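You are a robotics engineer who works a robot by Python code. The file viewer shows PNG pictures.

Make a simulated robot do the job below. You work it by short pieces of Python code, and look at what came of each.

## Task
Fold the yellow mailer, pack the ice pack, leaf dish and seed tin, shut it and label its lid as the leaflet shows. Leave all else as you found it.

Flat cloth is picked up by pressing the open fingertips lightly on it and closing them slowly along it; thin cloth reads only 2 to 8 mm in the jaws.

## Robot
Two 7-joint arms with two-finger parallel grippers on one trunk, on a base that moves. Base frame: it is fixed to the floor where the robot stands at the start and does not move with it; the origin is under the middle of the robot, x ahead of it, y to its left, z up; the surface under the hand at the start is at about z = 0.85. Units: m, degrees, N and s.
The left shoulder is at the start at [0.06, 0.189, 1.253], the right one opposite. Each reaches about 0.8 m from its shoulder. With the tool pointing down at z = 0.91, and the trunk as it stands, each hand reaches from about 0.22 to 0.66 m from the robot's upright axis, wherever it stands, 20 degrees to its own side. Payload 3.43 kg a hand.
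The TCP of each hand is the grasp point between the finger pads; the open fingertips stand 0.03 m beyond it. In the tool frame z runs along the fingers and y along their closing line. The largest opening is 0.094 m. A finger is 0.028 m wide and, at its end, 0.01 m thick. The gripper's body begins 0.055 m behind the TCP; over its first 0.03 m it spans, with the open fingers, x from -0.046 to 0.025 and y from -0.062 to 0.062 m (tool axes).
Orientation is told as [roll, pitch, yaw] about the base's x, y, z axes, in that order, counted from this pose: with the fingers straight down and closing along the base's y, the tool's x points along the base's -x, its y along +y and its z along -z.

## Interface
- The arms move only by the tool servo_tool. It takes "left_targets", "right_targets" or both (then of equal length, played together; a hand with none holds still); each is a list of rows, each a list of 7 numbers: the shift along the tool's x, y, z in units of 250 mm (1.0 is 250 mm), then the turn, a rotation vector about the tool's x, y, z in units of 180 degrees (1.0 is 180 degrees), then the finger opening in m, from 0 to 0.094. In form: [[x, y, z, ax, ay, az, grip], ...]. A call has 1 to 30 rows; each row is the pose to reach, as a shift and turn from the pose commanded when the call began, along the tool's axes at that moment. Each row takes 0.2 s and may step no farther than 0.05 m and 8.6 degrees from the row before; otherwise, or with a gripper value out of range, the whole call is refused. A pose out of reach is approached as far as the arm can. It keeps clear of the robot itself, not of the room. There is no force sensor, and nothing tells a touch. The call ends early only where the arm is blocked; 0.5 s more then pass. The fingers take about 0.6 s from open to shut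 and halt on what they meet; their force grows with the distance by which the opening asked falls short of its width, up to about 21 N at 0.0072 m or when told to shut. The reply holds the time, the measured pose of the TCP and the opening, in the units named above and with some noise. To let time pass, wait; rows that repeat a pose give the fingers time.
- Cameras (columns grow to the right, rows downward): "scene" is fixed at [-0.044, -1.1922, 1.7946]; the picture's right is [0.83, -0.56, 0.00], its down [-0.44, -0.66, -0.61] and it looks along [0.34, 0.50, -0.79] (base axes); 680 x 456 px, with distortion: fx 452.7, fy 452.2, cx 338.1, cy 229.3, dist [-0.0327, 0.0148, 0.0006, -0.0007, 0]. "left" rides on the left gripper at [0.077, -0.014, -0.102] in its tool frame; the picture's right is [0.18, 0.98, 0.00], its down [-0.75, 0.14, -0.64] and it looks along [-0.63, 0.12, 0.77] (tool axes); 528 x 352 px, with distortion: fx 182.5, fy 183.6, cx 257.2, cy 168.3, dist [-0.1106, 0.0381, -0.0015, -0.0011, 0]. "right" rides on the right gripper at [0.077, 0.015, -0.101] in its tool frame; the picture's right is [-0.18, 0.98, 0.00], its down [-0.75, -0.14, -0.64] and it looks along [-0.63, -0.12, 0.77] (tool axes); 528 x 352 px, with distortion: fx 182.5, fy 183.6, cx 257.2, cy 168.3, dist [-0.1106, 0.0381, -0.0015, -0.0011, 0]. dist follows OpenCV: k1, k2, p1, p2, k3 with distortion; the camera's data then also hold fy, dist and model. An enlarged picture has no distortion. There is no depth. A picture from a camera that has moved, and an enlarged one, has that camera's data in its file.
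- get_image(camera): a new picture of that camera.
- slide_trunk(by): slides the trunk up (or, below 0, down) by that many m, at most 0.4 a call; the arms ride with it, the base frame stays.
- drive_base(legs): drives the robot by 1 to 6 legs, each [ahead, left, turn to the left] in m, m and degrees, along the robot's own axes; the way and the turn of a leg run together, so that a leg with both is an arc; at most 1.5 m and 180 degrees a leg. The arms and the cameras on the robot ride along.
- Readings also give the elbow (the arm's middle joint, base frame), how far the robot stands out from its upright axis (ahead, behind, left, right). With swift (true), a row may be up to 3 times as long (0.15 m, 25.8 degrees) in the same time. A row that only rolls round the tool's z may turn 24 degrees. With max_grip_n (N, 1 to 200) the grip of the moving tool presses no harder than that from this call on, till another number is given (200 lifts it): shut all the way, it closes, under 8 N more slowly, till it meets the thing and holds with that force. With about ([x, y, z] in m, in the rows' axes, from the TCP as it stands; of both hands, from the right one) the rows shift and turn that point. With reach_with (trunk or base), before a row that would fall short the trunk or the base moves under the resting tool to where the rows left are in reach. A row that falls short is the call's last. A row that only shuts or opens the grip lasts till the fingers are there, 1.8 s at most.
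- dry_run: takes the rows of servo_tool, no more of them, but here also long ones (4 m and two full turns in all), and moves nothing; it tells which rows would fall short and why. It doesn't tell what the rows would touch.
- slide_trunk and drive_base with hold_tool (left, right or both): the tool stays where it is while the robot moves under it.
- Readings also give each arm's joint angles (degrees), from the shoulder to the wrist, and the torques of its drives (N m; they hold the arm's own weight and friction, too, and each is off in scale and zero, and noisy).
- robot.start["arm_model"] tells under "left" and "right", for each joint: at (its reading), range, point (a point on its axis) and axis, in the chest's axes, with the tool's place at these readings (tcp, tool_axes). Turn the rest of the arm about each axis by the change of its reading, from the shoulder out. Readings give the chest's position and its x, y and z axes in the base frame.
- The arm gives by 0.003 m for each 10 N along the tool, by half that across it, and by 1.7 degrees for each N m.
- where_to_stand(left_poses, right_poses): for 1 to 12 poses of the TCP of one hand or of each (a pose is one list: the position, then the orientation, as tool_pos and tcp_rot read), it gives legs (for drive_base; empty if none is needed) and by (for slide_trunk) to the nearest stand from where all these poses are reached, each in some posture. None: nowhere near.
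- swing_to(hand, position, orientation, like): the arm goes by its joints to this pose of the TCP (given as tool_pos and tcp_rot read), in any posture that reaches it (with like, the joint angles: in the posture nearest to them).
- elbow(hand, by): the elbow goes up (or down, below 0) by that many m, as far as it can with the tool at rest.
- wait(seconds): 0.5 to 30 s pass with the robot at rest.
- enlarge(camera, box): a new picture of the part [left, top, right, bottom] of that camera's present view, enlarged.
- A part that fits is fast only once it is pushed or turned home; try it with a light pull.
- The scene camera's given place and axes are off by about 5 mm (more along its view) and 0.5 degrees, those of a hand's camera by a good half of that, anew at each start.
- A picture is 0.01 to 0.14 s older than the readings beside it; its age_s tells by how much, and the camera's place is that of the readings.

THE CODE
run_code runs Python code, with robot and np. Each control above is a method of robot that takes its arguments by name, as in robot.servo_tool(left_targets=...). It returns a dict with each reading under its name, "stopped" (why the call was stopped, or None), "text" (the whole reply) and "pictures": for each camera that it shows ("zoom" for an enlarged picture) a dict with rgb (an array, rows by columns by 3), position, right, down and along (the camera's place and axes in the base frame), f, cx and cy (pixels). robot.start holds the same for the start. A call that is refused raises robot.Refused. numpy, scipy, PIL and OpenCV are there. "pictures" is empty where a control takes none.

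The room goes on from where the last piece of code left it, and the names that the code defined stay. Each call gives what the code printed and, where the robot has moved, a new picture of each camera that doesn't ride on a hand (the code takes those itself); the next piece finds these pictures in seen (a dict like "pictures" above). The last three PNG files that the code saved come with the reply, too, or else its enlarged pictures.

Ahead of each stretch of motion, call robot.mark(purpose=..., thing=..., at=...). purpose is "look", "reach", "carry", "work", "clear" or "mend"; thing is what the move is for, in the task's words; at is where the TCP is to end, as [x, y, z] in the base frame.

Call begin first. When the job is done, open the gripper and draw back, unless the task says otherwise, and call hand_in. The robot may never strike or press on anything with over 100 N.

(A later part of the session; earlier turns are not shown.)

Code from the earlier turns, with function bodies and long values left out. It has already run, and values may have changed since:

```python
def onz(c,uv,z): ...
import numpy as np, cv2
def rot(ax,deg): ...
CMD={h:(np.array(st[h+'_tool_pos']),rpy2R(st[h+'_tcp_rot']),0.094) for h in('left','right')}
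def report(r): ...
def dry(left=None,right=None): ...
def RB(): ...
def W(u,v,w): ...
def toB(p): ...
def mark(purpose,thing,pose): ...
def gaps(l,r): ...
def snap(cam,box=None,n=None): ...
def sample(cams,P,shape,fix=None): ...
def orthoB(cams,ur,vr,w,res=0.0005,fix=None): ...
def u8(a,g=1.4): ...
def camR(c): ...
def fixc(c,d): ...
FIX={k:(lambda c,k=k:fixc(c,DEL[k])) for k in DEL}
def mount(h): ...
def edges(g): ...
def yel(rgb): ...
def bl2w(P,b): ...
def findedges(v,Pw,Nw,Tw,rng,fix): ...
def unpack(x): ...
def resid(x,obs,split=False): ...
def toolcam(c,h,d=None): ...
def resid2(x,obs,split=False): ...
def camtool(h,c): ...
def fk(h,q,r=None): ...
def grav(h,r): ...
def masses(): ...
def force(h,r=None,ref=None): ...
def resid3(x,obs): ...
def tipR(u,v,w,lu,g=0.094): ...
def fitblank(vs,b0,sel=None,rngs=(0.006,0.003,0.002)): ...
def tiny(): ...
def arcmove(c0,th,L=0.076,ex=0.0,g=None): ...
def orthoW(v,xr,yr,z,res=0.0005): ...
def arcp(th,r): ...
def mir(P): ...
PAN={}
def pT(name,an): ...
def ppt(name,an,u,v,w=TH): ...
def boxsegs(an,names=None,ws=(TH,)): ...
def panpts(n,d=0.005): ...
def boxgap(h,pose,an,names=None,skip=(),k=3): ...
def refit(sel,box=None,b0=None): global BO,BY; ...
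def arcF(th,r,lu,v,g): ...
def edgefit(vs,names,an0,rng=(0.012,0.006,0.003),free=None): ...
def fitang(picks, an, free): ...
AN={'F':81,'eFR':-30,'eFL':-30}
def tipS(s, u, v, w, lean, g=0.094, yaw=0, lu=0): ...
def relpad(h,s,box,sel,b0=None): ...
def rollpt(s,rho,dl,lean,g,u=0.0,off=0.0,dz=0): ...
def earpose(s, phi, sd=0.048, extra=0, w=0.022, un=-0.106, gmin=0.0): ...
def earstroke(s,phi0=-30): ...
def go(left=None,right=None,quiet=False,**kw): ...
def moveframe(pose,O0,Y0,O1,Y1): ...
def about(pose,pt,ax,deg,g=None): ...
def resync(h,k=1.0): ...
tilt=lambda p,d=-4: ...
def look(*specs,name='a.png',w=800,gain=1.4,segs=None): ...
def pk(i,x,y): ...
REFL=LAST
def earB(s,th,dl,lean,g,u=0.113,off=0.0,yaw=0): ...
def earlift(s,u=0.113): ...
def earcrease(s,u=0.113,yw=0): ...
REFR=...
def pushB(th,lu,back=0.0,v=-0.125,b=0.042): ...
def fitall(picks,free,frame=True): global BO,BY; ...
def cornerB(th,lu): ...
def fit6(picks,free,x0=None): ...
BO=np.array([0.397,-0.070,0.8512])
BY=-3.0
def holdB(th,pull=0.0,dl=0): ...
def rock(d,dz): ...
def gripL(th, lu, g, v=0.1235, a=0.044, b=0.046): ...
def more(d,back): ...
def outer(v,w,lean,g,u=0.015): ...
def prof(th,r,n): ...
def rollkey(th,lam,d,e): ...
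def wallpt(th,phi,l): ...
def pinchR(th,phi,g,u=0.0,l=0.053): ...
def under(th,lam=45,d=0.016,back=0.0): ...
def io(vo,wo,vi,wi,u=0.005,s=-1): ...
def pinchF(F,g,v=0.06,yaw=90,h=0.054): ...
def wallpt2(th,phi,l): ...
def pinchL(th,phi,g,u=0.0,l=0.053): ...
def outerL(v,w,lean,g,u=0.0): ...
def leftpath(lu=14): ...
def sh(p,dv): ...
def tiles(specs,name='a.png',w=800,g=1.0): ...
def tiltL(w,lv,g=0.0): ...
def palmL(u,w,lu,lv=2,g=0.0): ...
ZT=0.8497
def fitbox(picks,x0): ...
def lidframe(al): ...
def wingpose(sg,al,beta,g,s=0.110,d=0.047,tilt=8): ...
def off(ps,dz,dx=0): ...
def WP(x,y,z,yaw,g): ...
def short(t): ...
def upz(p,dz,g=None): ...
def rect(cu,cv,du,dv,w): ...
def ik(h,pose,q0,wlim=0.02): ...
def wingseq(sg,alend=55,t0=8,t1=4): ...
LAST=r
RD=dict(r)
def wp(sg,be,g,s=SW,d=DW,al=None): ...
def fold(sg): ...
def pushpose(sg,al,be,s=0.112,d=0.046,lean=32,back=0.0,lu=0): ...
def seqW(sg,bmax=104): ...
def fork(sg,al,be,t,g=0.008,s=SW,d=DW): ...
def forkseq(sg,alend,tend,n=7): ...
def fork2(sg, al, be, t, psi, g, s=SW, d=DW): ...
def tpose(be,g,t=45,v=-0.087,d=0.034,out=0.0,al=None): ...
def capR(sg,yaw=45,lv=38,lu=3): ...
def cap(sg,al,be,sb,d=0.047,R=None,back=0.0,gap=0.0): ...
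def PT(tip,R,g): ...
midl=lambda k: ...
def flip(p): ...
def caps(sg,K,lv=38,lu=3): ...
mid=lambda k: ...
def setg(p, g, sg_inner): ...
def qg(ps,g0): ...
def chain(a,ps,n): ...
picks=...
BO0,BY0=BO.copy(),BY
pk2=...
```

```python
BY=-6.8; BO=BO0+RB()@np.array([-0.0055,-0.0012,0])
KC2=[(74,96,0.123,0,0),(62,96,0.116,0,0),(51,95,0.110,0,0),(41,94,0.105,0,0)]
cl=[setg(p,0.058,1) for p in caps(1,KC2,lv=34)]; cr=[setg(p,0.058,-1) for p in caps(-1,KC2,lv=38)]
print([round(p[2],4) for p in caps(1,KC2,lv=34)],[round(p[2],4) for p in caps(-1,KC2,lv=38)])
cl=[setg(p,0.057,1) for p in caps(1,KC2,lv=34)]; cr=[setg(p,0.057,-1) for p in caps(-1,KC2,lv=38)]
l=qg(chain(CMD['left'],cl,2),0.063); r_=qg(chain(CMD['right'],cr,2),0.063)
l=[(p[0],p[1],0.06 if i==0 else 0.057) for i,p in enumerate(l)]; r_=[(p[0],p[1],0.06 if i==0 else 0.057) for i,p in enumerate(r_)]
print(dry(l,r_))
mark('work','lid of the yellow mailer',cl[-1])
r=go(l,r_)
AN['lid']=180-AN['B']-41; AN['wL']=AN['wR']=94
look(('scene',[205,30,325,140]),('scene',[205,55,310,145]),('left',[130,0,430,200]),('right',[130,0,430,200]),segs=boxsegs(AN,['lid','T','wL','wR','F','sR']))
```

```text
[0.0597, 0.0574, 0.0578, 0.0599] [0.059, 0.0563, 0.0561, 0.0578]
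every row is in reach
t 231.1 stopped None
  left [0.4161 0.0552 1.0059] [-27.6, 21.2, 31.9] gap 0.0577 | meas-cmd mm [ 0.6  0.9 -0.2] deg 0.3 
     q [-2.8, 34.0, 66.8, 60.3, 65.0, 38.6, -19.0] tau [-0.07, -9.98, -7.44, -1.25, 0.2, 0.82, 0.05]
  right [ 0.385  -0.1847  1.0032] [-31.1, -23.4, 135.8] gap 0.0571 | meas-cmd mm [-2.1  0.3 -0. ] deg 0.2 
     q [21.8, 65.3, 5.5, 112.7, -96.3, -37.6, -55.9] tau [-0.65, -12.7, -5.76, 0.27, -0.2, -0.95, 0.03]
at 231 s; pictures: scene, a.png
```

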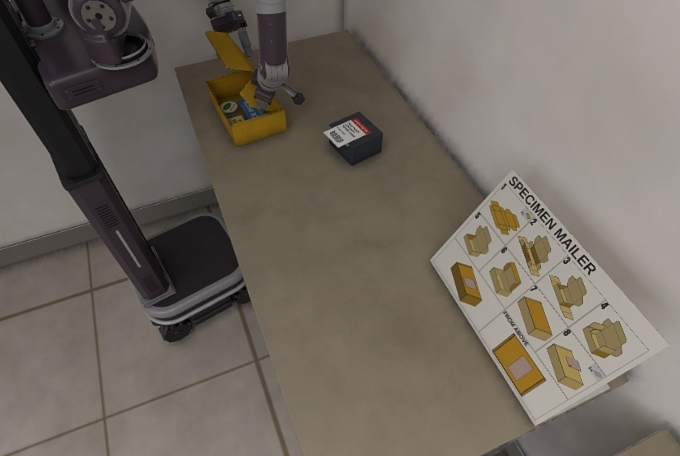

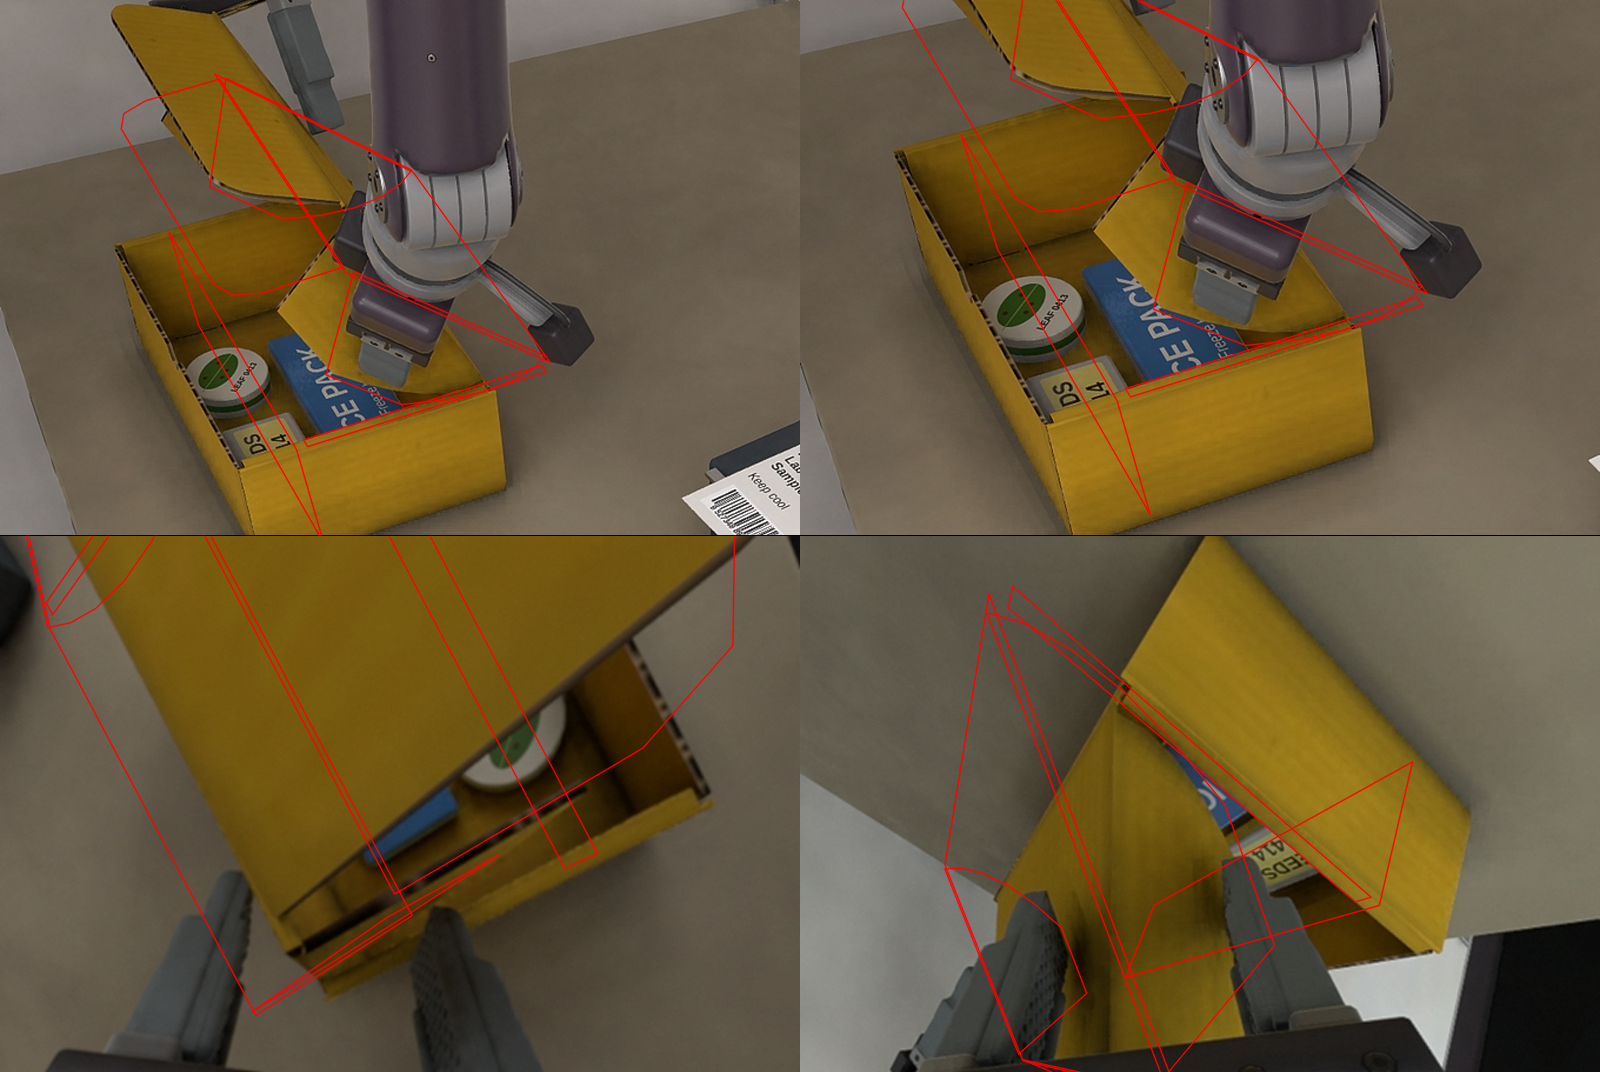

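```python
tiles([('scene',[200,62,270,112]),('scene',[225,100,295,150]),('scene',[198,25,268,75]),('scene',[230,70,300,120]),('left',[130,0,430,200]),('right',[130,0,430,200])])
```

```text
at 231 s; pictures: a.png
```

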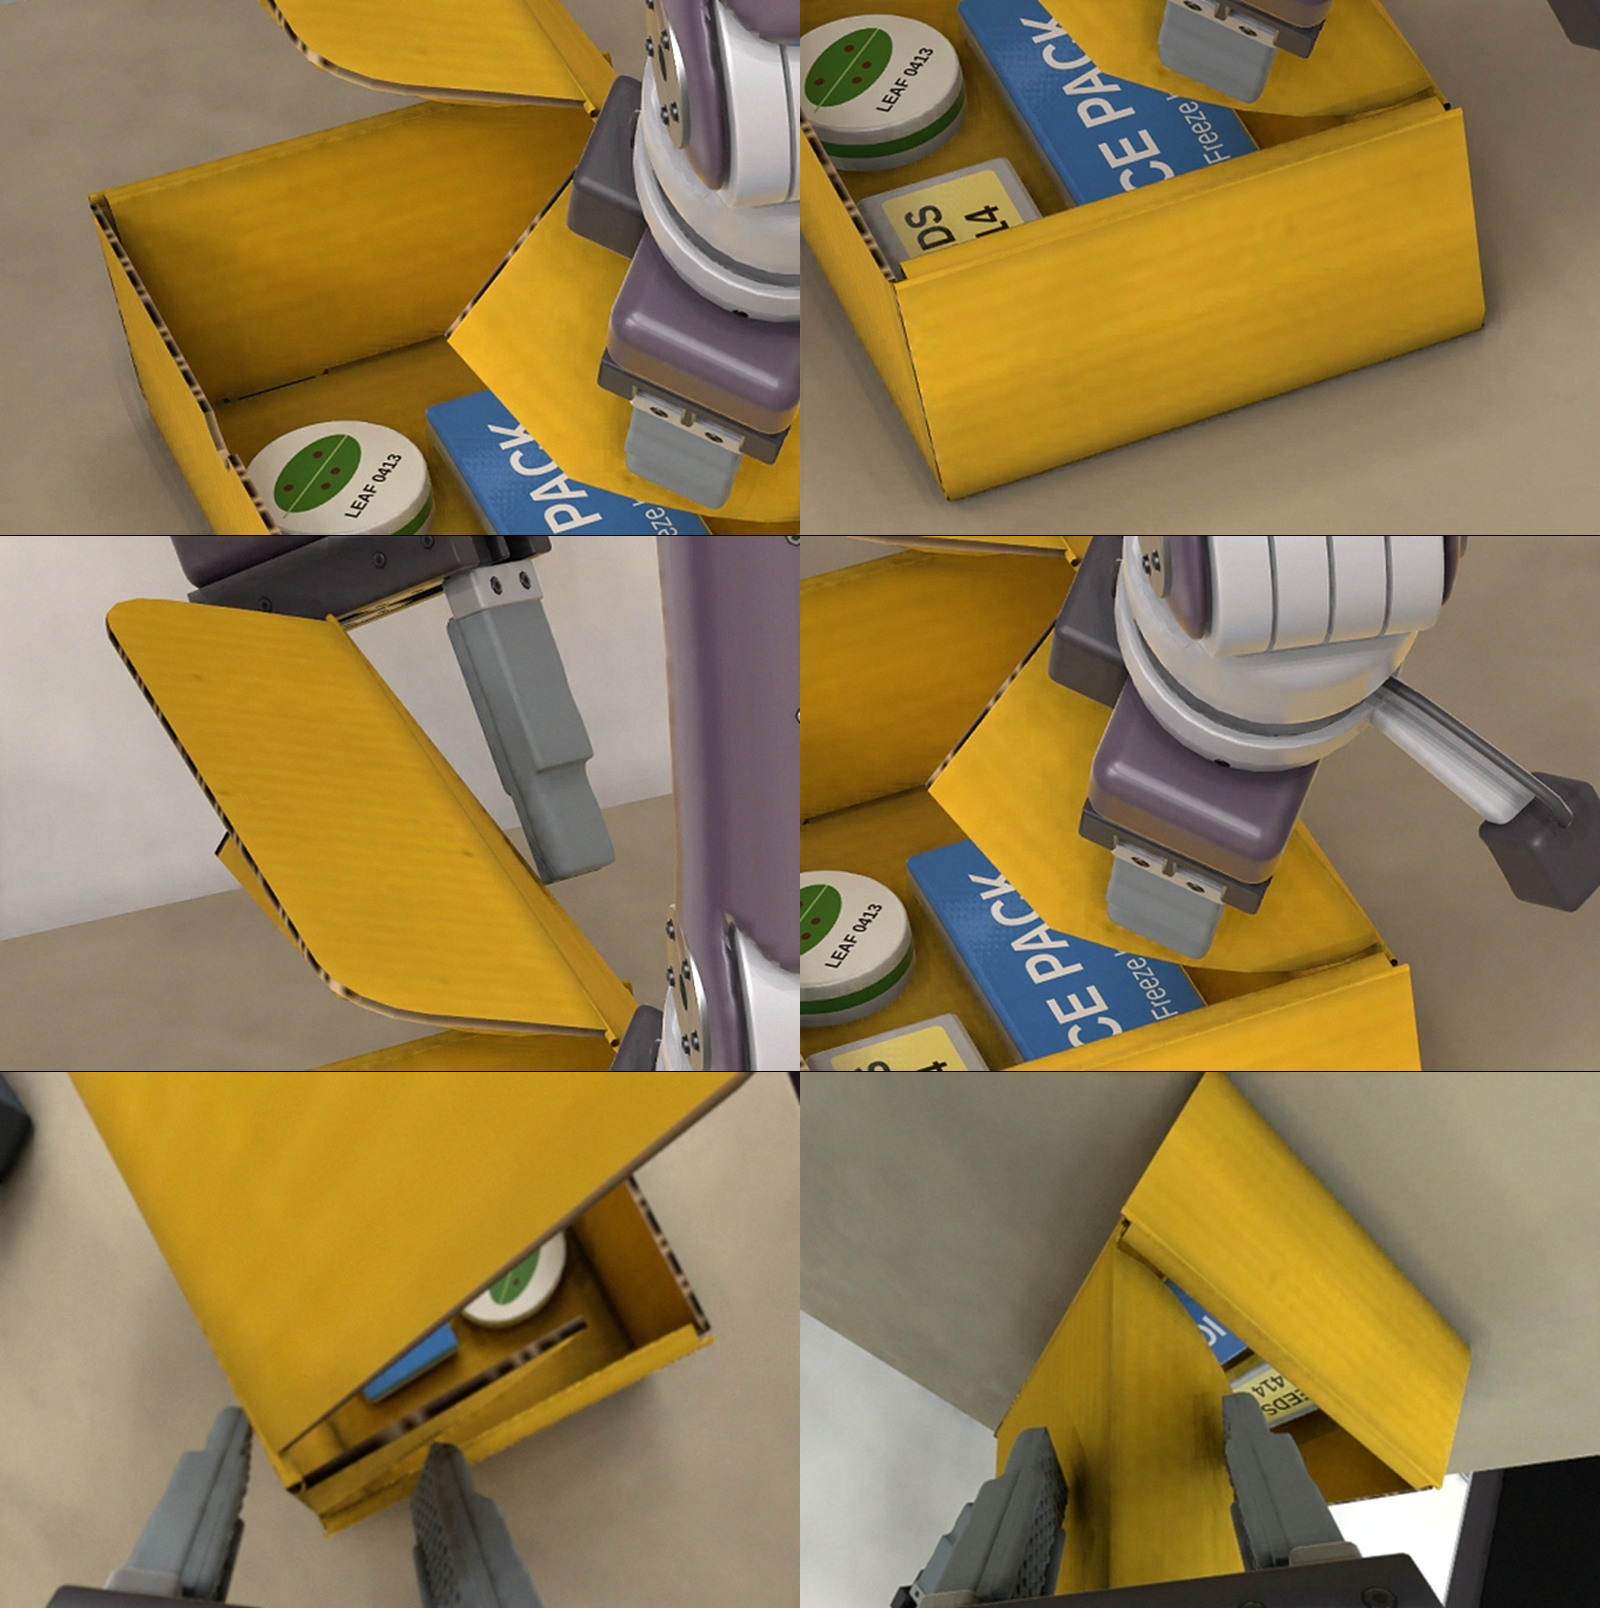

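```python
picks=[(*pk(1,948,499),'oR',(-0.0825,-0.1246)),(*pk(1,1484,326),'oR',(0.0825,-0.1246)),(*pk(1,897,285),'oR',(-0.0825,-0.2028)),(*pk(1,1462,110),'oR',(0.0825,-0.2028)),
(*pk(0,90,196),'oL',(-0.0825,0.2028)),(*pk(0,448,338),'wR',(0.287,-0.182)),(*pk(0,565,478),'wR',(0.23,-0.182)),
(*pk(2,217,852),'wL',(0.287,0.182)),(*pk(2,331,618),'lid',(0.3172,0.1155)),(*pk(2,616,1042),'lid',(0.3172,-0.1155)),(*pk(2,112,632),'T',(0.3883,0.088)),(*pk(2,318,970),'T',(0.3883,-0.088)),
(*pk(4,713,1340),'oL',(-0.0825,0.2028)),(*pk(4,325,1535),'oL',(0.0825,0.2028)),(*pk(4,586,1325),'wL',(0.287,0.182)),(*pk(4,288,1486),'lid',(0.3172,0.1155)),
(*pk(5,1440,1487),'oR',(-0.0825,-0.2028)),(*pk(5,1470,1355),'oR',(-0.0825,-0.1246)),(*pk(5,1123,1212),'oR',(0.0825,-0.2028))]
BO1,BY1=BO.copy(),BY
fitall(picks,['lid','wL','wR','T'],frame=True)
print('alpha',180-AN['B']-AN['lid'], RB().T@(BO-BO1))
for h in('left','right'):
    print(boxgap(h,CMD[h],AN,['lid','T','wL','wR','sR','sL','B']))
    p,R,g=CMD[h]; H,es,en=lidframe(180-AN['B']-AN['lid'])
    for sy in(1,-1):
        for x in(-0.013,0.013):
            q=toB(p+R@np.array([x,sy*g/2,0.03])); print('  ',sy,x,'s',round((q-H)@es,4),'d',round((q-H)@en,4),'v',round(q[1],4),'w',round(q[2],4))
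sc=FIX['scene'](seen['scene'])
for uv in[(175,68),(200,150),(240,270)]: print(onz(sc,uv,ZT))
look(('scene',[195,25,315,150]),('scene',[205,55,310,145]),('left',[130,0,430,200]),('right',[130,0,430,200]),segs=boxsegs(AN,['lid','T','wL','wR','F','sR','oR','oL']))
```

```text
frame [ 0.3639 -0.0614  0.8503] -7.01 {'lid': 29.2, 'wL': 93.0, 'wR': 94.8, 'T': 41.6} res mm [ -3.7  -1.1  -2.8  -1.8  -4.1  -2.1  -3.9  -2.4  -1.2   0.8   4.1   0.1
   5.1  -2.2   4.    0.3   2.    0.4   3.1   2.6   2.6   0.5   2.9  -0.1
   0.6 -13.2  -1.9  -5.9 -14.6   1.4   1.4  -1.7  -1.7   4.6  -0.3  -0.3
   0.1   5.4]
alpha 63.8 [-0.04120139 -0.0023264   0.        ]
[(-1.5, 'lid', 'f-t'), (1.2, 'wL', 'f+t'), (21.1, 'T', 'body')]
   1 -0.013 s 0.0579 d 0.0358 v 0.1287 w 0.114
   1 0.013 s 0.0745 d 0.0486 v 0.1133 w 0.1233
   -1 -0.013 s 0.0626 d -0.0102 v 0.0954 w 0.1386
   -1 0.013 s 0.0793 d 0.0026 v 0.0801 w 0.1479
[(-1.8, 'lid', 'f-t'), (0.2, 'wR', 'f+t'), (11.2, 'T', 'motor')]
   1 -0.013 s 0.0721 d 0.0488 v -0.1102 w 0.121
   1 0.013 s 0.0544 d 0.0363 v -0.1246 w 0.1107
   -1 -0.013 s 0.0791 d 0.0021 v -0.0783 w 0.1479
   -1 0.013 s 0.0614 d -0.0104 v -0.0927 w 0.1376
[[0.26956192 0.32094324 0.8497    ]]
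[[ 0.17311229 -0.1268011   0.8497    ]]
[[ 0.08381124 -0.57442541  0.8497    ]]
at 231 s; pictures: a.png
```

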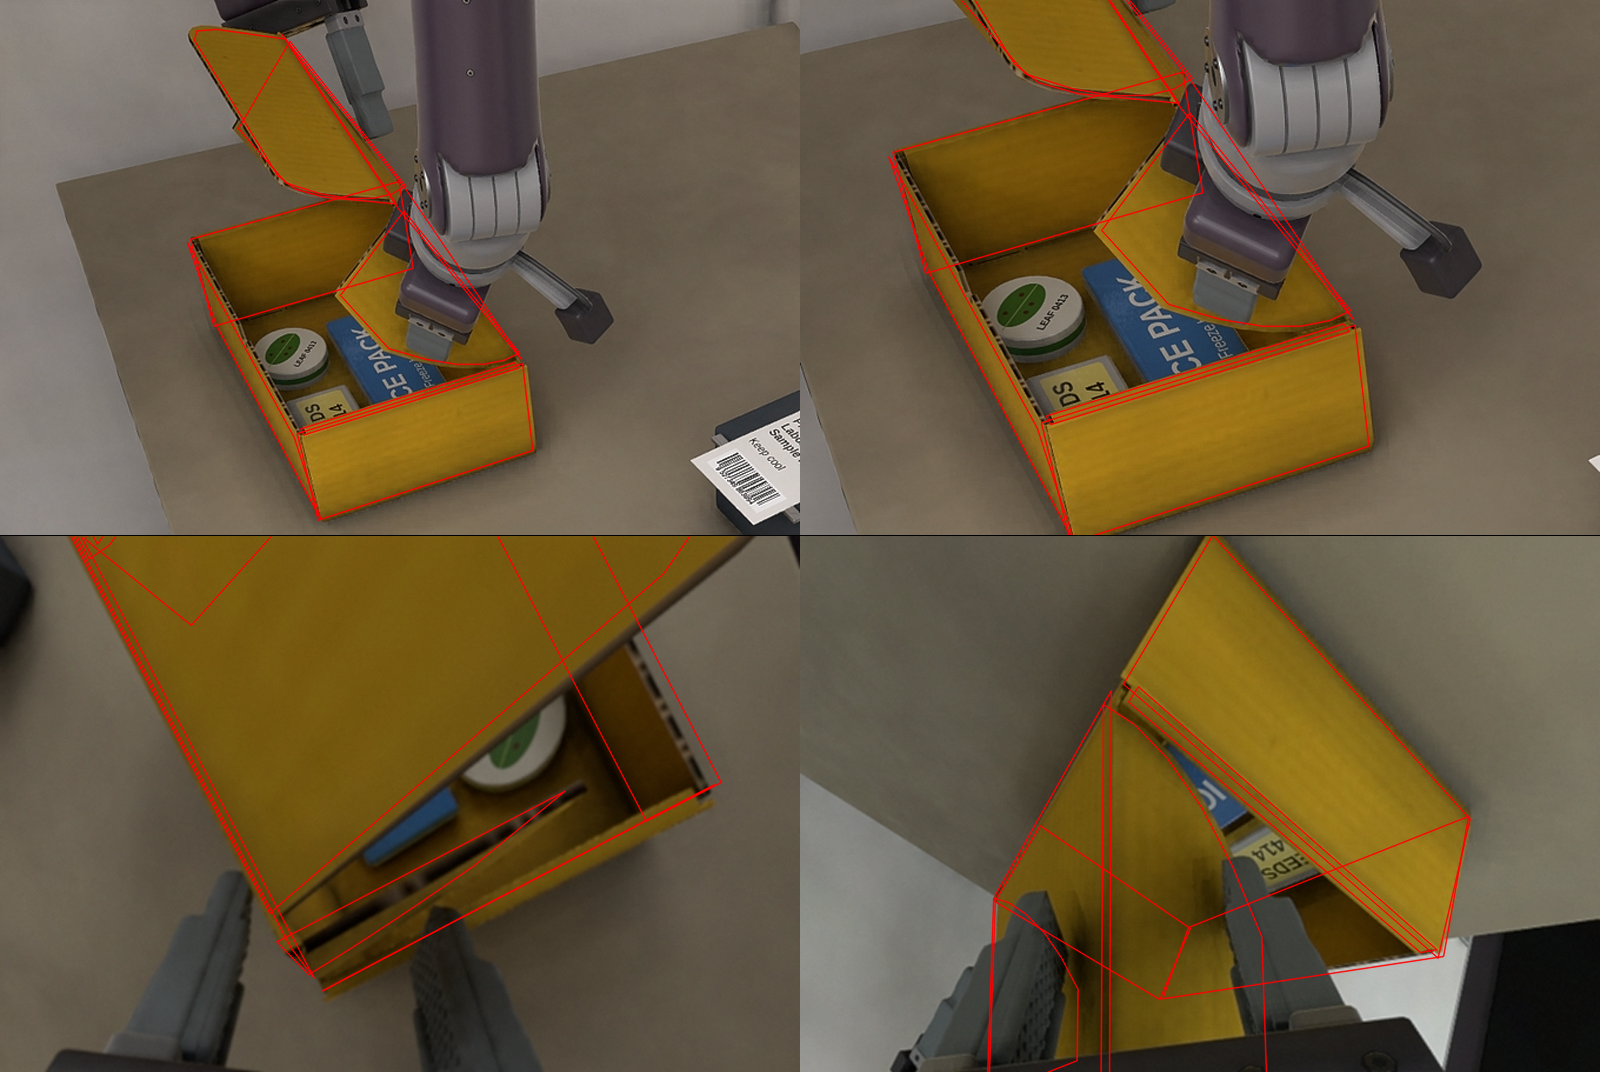

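```python
tiles([('right',[235,45,315,115]),('scene',[255,82,290,108]),('left',[220,110,320,185]),('scene',[240,60,270,82])])
print(force('left',ref=REFL),force('right',ref=REFR))
```

```text
[0.8 3.1 3. ] [ 1.1 -2.6  0.3]
at 231 s; pictures: a.png
```

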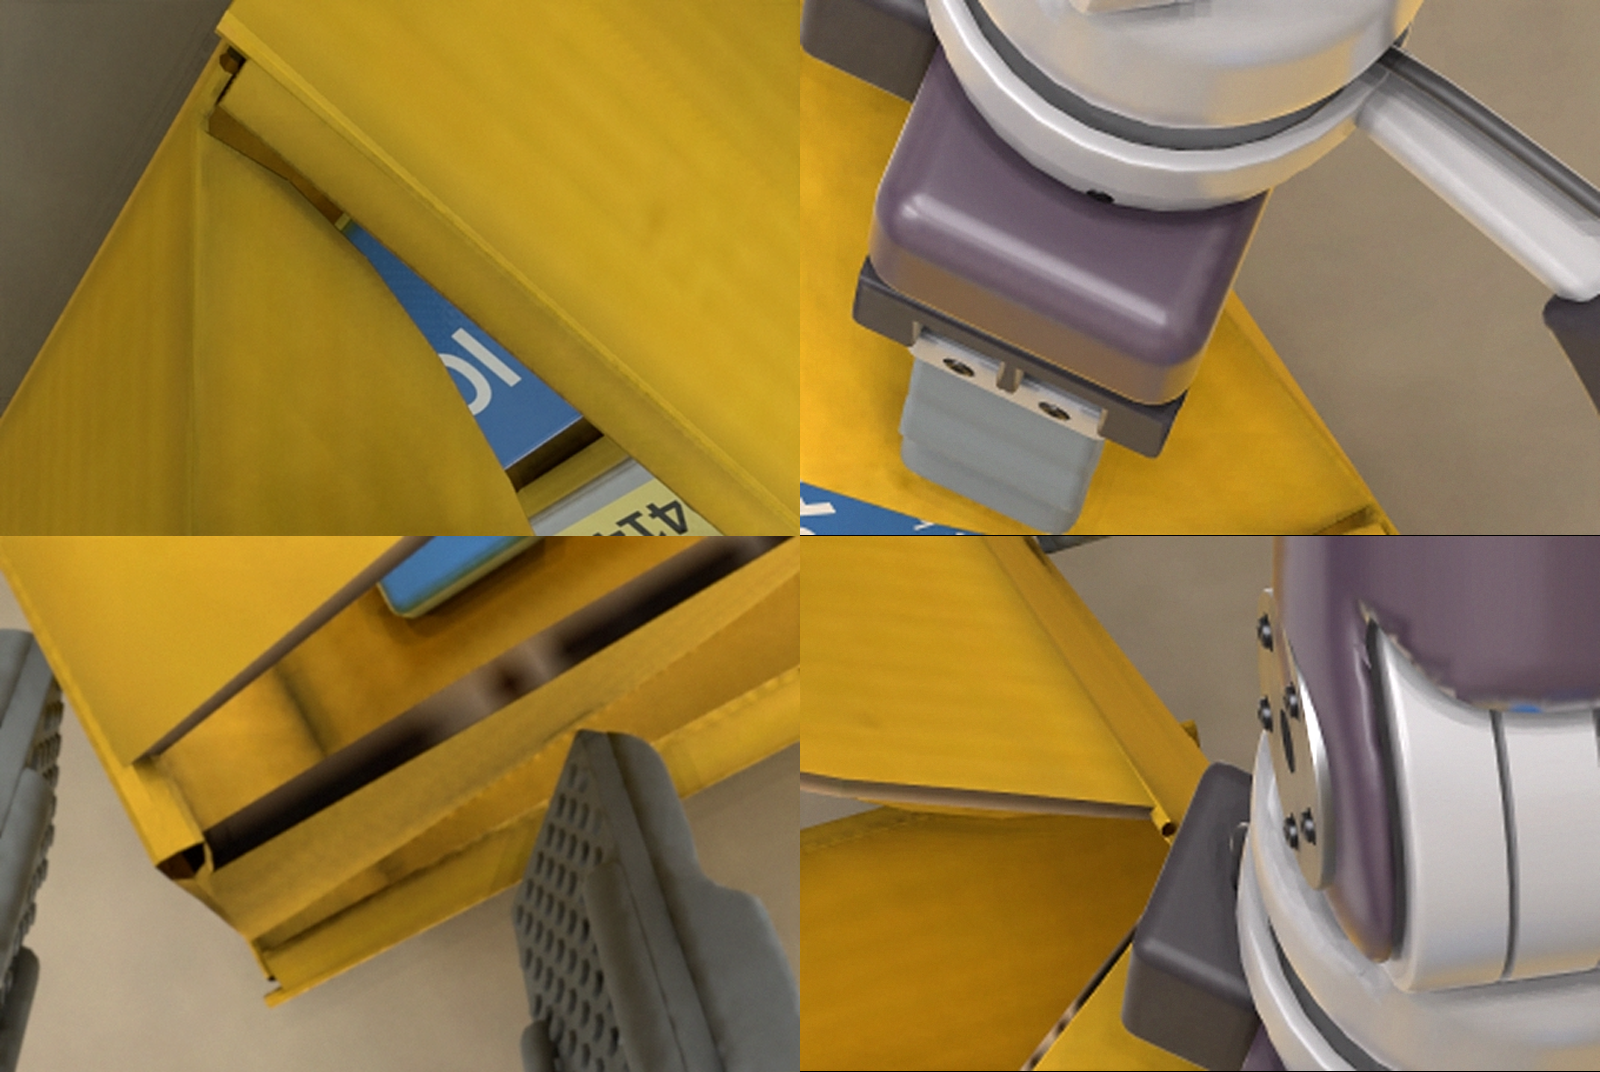

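```python
AL=180-AN['B']-AN['lid']; print(AL)
def roty(p,c,deg):
    # turn pose p about the box's v axis through box point c; deg>0 tips it toward the robot (lid closing)
    Q=RB()@rot('y',-deg)@RB().T; C=W(*c)
    return (C+Q@(p[0]-C),Q@p[1],p[2])
H,es,en=lidframe(AL)
cw={'left':H+es*0.0745+en*0.0486,'right':H+es*0.0721+en*0.0488}
for h in('left','right'):
    for ln in(0,4,8,12,16,20):
        p=roty(CMD[h],cw[h],ln)
        # push back out so that the inner finger stays on the lid
        print(h,ln,boxgap(h,p,AN,['lid'],k=2),boxgap(h,p,AN,['T'],k=2),boxgap(h,p,AN,['wL','wR'],k=2))
for ln in(0,8,14):
  for da in(10,20,25):
    l=[roty(roty(CMD['left'],cw['left'],ln),H,da)]; r_=[roty(roty(CMD['right'],cw['right'],ln),H,da)]
    print(ln,da,short(dry(l,r_)), ik('left',l[0],None) if False else '')
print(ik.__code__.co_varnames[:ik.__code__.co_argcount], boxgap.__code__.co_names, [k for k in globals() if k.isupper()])
```

```text
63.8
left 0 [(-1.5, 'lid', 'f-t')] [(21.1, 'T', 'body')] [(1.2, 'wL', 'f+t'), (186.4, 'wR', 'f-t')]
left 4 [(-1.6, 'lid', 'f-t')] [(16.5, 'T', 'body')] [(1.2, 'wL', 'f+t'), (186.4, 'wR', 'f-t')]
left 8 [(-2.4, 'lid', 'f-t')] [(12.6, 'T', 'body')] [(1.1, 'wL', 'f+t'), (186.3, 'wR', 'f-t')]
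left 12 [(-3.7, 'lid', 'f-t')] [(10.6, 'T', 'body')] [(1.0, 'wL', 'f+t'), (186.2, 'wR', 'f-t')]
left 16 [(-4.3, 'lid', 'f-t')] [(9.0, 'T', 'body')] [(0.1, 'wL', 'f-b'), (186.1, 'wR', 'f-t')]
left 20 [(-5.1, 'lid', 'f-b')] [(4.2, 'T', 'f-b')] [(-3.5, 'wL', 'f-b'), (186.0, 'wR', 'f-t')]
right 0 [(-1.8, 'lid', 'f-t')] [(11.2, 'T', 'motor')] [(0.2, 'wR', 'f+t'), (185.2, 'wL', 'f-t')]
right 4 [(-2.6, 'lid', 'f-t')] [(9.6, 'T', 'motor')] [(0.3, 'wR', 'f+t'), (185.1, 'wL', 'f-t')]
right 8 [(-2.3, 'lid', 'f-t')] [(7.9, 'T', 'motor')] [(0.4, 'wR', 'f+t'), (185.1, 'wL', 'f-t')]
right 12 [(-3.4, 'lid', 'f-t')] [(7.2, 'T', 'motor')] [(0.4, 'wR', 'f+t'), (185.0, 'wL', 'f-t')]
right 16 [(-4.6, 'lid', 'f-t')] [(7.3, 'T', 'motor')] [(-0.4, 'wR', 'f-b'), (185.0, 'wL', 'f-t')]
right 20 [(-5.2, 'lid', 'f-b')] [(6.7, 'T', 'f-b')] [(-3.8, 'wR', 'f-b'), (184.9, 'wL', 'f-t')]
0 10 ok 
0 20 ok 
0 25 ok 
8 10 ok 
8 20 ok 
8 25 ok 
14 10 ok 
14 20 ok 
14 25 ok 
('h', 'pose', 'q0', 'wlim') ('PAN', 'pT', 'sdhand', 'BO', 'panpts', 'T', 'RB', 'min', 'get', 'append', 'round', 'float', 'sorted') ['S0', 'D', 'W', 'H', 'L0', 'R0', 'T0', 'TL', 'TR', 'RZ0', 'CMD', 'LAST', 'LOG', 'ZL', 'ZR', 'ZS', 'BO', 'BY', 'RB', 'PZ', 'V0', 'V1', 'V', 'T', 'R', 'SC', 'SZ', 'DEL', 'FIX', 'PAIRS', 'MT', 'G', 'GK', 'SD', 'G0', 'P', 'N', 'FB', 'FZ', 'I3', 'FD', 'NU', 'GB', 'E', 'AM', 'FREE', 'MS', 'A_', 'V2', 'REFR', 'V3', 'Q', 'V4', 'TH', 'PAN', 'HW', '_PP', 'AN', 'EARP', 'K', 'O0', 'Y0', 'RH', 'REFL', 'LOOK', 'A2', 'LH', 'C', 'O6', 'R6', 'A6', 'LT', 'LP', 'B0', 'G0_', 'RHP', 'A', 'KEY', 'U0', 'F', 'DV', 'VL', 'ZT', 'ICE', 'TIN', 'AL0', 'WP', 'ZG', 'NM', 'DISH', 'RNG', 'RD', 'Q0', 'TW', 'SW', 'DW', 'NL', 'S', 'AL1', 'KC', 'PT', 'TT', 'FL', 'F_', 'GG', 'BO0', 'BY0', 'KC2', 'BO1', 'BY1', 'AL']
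at 231 s; pictures: scene
```

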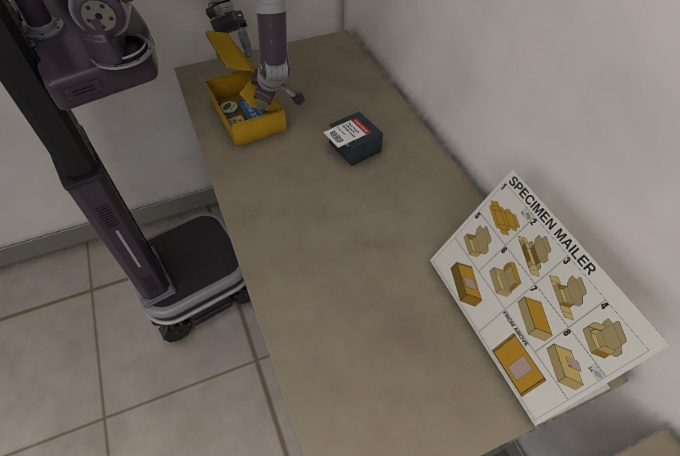

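```python
Hh,es,en=lidframe(AL)
def lidal(h,p,tg=-1.5):
    # lid angle at which the hand just touches it
    lo,hi=20,70
    for a in np.arange(66,25,-0.5):
        A=dict(AN); A['lid']=180-A['B']-a
        if boxgap(h,p,A,['lid'],k=1)[0][0]>tg: return a
PL=[(5,0),(10,0),(15,0),(19,1),(22,3),(24,5),(25,7),(25,9),(25,11),(25,13),(25,15)]
paths={}
for h in('left','right'):
    paths[h]=[roty(roty(CMD[h],cw[h],ln),Hh,da) for ln,da in PL]
    for k,p in list(zip(PL,paths[h]))[2::2]:
        A=dict(AN); a=AL-k[1]-(0 if k[0]<16 else (k[0]-14)*0.4); A['lid']=180-A['B']-a
        print(h,k,round(a,1),boxgap(h,p,A,['lid'],k=1),boxgap(h,p,A,['T'],k=1),boxgap(h,p,A,['wL','wR'],k=1),boxgap(h,p,A,['sL','sR','oL','oR'],k=1))
print(dry(paths['left'],paths['right'])); print(gaps(paths['left'],paths['right']))
for h in paths: print(h,paths[h][-1][0].round(3),paths[h][-1][1][:,2].round(2),ik(h,paths[h][-1],None if 0 else np.array(LAST[h+'_joints']) if h+'_joints' in LAST else None) if 0 else '')
print(type(LAST), list(LAST.keys()) if isinstance(LAST,dict) else '', type(RD))
```

```text
left (15, 0) 63.8 [(-3.8, 'lid', 'f-t')] [(9.5, 'T', 'body')] [(1.0, 'wL', 'f-b')] [(33.5, 'sL', 'f+t')]
left (22, 3) 57.6 [(-2.4, 'lid', 'f-t')] [(7.5, 'T', 'f-b')] [(-0.1, 'wL', 'f+t')] [(31.0, 'sL', 'f+t')]
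left (25, 7) 52.4 [(-1.8, 'lid', 'f-t')] [(5.9, 'T', 'f-b')] [(0.5, 'wL', 'f-b')] [(25.1, 'sL', 'f+t')]
left (25, 11) 48.4 [(-1.8, 'lid', 'f-t')] [(5.9, 'T', 'f-b')] [(0.5, 'wL', 'f-b')] [(19.0, 'sL', 'f+t')]
left (25, 15) 44.4 [(-1.8, 'lid', 'f-t')] [(5.9, 'T', 'f-b')] [(0.5, 'wL', 'f-b')] [(12.9, 'sL', 'f+t')]
right (15, 0) 63.8 [(-4.5, 'lid', 'f-t')] [(7.1, 'T', 'motor')] [(0.5, 'wR', 'f+t')] [(28.9, 'sR', 'f+t')]
right (22, 3) 57.6 [(-3.2, 'lid', 'f-t')] [(7.1, 'T', 'motor')] [(-0.1, 'wR', 'f+t')] [(27.7, 'sR', 'f+t')]
right (25, 7) 52.4 [(-2.2, 'lid', 'f-t')] [(7.1, 'T', 'motor')] [(-0.0, 'wR', 'f-b')] [(22.8, 'sR', 'f+t')]
right (25, 11) 48.4 [(-2.2, 'lid', 'f-t')] [(7.1, 'T', 'motor')] [(-0.0, 'wR', 'f-b')] [(16.9, 'sR', 'f+t')]
right (25, 15) 44.4 [(-2.2, 'lid', 'f-t')] [(7.1, 'T', 'motor')] [(-0.0, 'wR', 'f-b')] [(10.9, 'sR', 'f+t')]
every row is in reach
(np.float64(0.1458), 'f-t', 0)
left [0.379 0.059 0.995] [ 0.49 -0.62 -0.61] 
right [ 0.352 -0.181  0.993] [ 0.61  0.55 -0.58] 
<class 'dict'> ['stopped', 'text', 't', 'left_tool_pos', 'left_tcp_rot', 'left_finger_gap', 'left_joint angles', 'left_joint torques', 'left_elbow', 'right_tool_pos', 'right_tcp_rot', 'right_finger_gap', 'right_joint angles', 'right_joint torques', 'right_elbow', "left joints allow a turn about the tool's z of", "right joints allow a turn about the tool's z of", 'trunk travel left (down, up)', 'robot x, y, heading', 'stands out', 'chest position', 'chest axes', 'pictures'] <class 'dict'>
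at 231 s; pictures: scene
```

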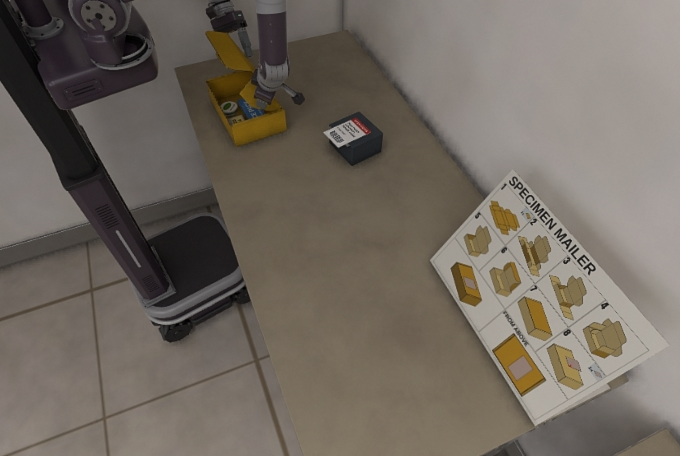

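```python
PL=[(4,0),(9,0),(14,0),(19,0),(23,0.5),(26,1.5),(28,3),(29,4.5),(30,6),(30,7.5),(30,9),(30,10.5),(30,12)]
for h in('left','right'):
    paths[h]=[roty(roty(CMD[h],cw[h],ln),Hh,da) for ln,da in PL]
    for a in(46,45,44,43):
        A=dict(AN); A['lid']=180-A['B']-a; p=paths[h][-1]
        print(h,a,boxgap(h,p,A,['lid'],k=1),boxgap(h,p,A,['T'],k=1),boxgap(h,p,A,['wL','wR'],k=1),boxgap(h,p,A,['sL','sR','oL','oR'],k=1))
t=dry(paths['left'],paths['right']); print(t)
if t.startswith('every'):
    mark('work','lid of the yellow mailer',paths['left'][-1])
    r=go(paths['left'],paths['right'])
    AN['lid']=180-AN['B']-45
    look(('scene',[185,35,305,155]),('scene',[195,65,300,150]),('left',[130,0,430,200]),('right',[130,0,430,200]),segs=boxsegs(AN,['lid','T','wL','wR','F','oR']))
```

```text
left 46 [(-2.8, 'lid', 'f-b')] [(2.2, 'T', 'f-b')] [(-1.8, 'wL', 'f-b')] [(17.2, 'sL', 'f+t')]
left 45 [(-0.9, 'lid', 'f-b')] [(4.1, 'T', 'f-b')] [(0.1, 'wL', 'f-b')] [(17.2, 'sL', 'f+t')]
left 44 [(0.7, 'lid', 'f-t')] [(6.1, 'T', 'f-b')] [(1.3, 'wL', 'f+t')] [(17.2, 'sL', 'f+t')]
left 43 [(2.6, 'lid', 'f-t')] [(8.0, 'T', 'f-b')] [(1.6, 'wL', 'f+t')] [(17.2, 'sL', 'f+t')]
right 46 [(-3.0, 'lid', 'f-b')] [(4.0, 'T', 'f-b')] [(-1.9, 'wR', 'f-b')] [(15.1, 'sR', 'f+t')]
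right 45 [(-1.2, 'lid', 'f-b')] [(6.0, 'T', 'f-b')] [(-0.1, 'wR', 'f-b')] [(15.1, 'sR', 'f+t')]
right 44 [(0.4, 'lid', 'f-b')] [(7.2, 'T', 'motor')] [(-0.5, 'wR', 'f+t')] [(15.1, 'sR', 'f+t')]
right 43 [(1.9, 'lid', 'f-t')] [(7.7, 'T', 'motor')] [(-1.5, 'wR', 'f+t')] [(15.1, 'sR', 'f+t')]
every row is in reach
t 234.1 stopped None
  left [0.3789 0.0591 0.9997] [-52.9, -12.8, 30.1] gap 0.0573 | meas-cmd mm [-0.3  0.3  0.4] deg 0.3 
     q [-0.3, 23.2, 95.2, 63.3, 130.8, 55.2, -107.5] tau [-0.28, -7.13, -6.16, -0.8, -0.39, 1.06, 0.15]
  right [ 0.3507 -0.1825  0.9972] [-55.2, 11.6, 138.5] gap 0.0572 | meas-cmd mm [-0.9 -1.8  0.3] deg 0.5 
     q [32.7, 71.0, 22.8, 118.5, -57.6, -69.9, -137.1] tau [-1.19, -9.69, -2.9, 2.07, -1.2, -0.86, 0.03]
at 234 s; pictures: scene, a.png
```

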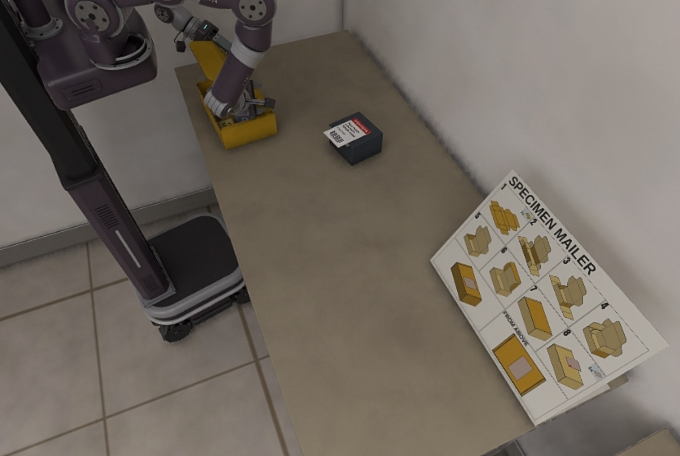

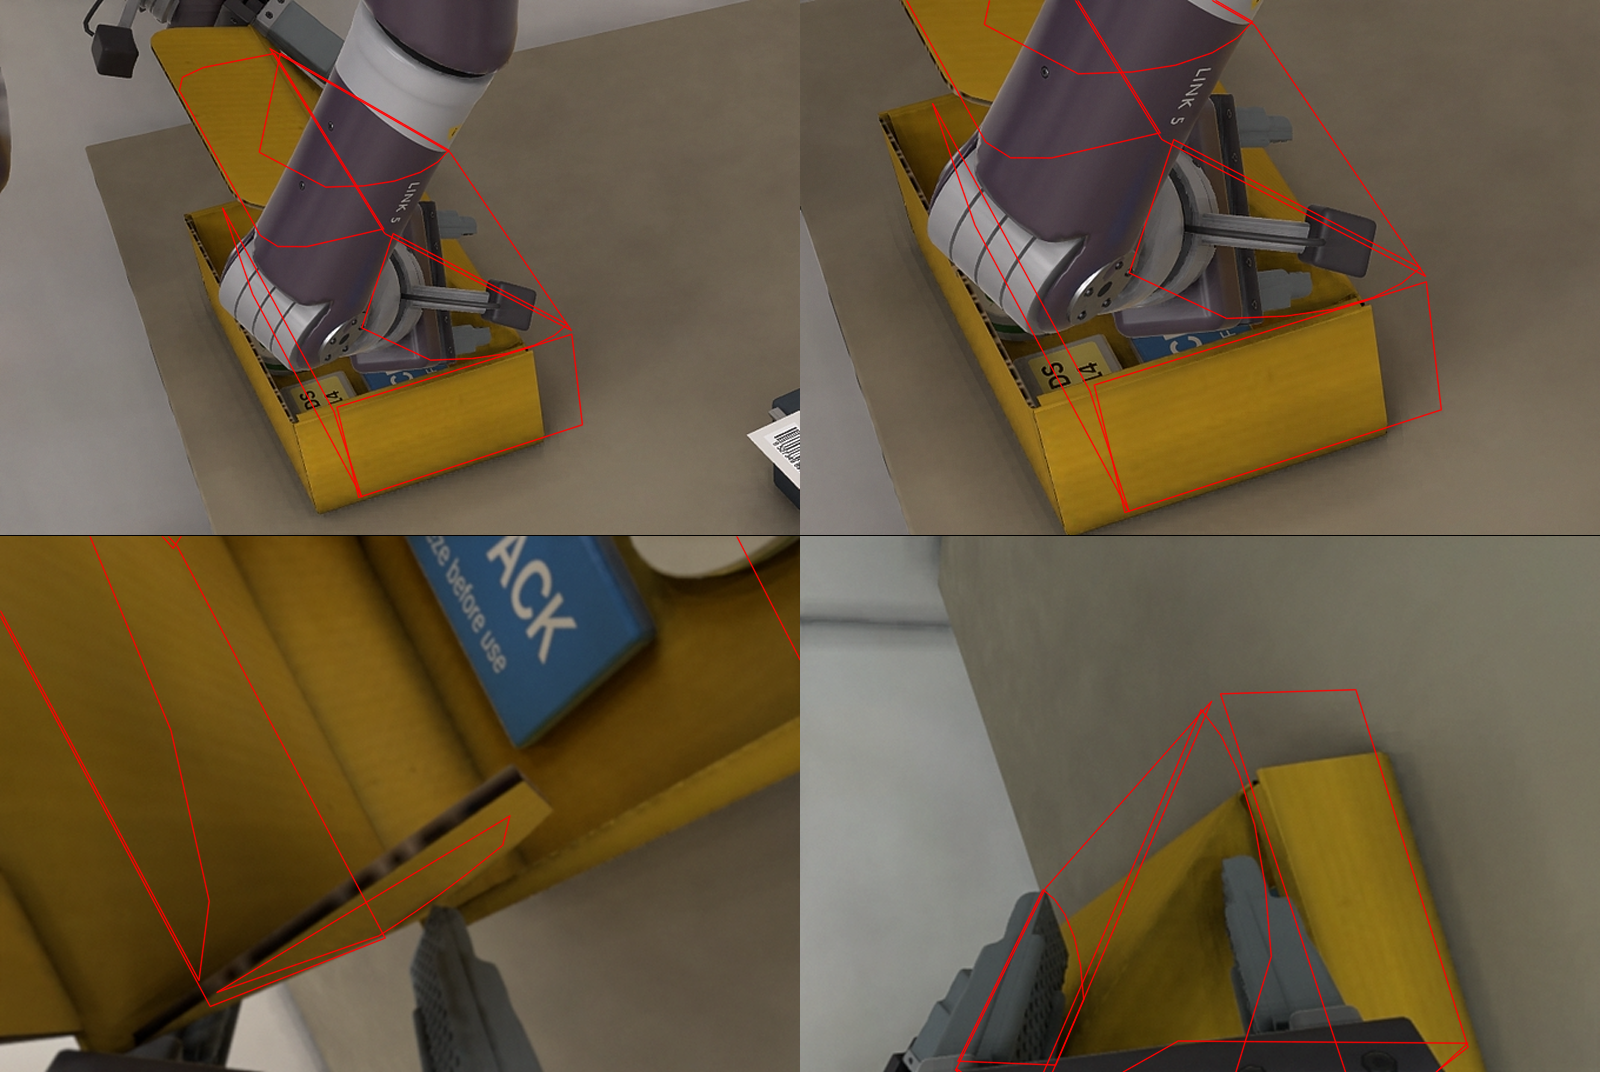

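```python
F_=[]
for i in range(6):
    r=robot.get_image(camera='left')
print(force('left',ref=REFL),force('right',ref=REFR))
tiles([('right',[250,65,350,140]),('left',[230,70,380,170]),('scene',[180,30,260,90]),('scene',[215,85,295,155]),('left',None),('right',None)])
```

```text
[-1.5  4.5  1.2] [-1.4 -6.1  0.6]
Traceback (most recent call last):
  File "code183", line 5, in <module>
    tiles([('right',[250,65,350,140]),('left',[230,70,380,170]),('scene',[180,30,260,90]),('scene',[215,85,295,155]),('left',None),('right',None)])
    ~~~~~^^^^^^^^^^^^^^^^^^^^^^^^^^^^^^^^^^^^^^^^^^^^^^^^^^^^^^^^^^^^^^^^^^^^^^^^^^^^^^^^^^^^^^^^^^^^^^^^^^^^^^^^^^^^^^^^^^^^^^^^^^^^^^^^^^^^^^^^^^
  File "code119", line 4, in tiles
    z=zoom(cam,box); a=z['rgb'].astype(float); sc=w/a.shape[1]
  File "code2", line 21, in zoom
    return robot.enlarge(camera=cam,box=[int(b) for b in box])['pictures']['zoom']
                                                         ^^^
TypeError: 'NoneType' object is not iterable
at 234 s; pictures: 1208_zoom.png, 1209_zoom.png, 1210_zoom.png
```

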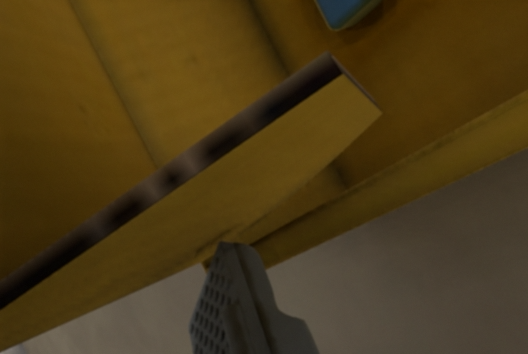

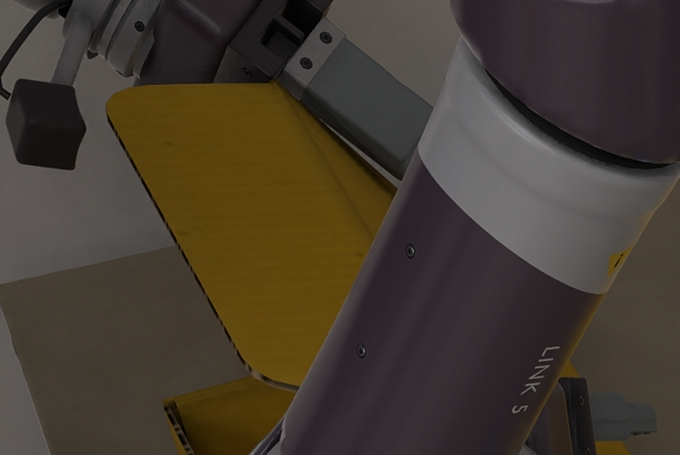

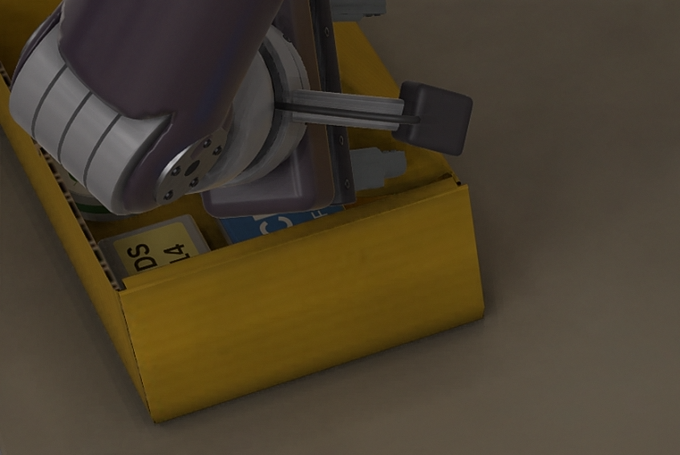

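```python
tiles([('right',[250,65,350,140]),('left',[130,0,430,200]),('scene',[180,30,260,90]),('scene',[215,95,295,155]),('left',[0,0,528,352]),('right',[130,60,430,260])])
```

```text
at 234 s; pictures: a.png
```

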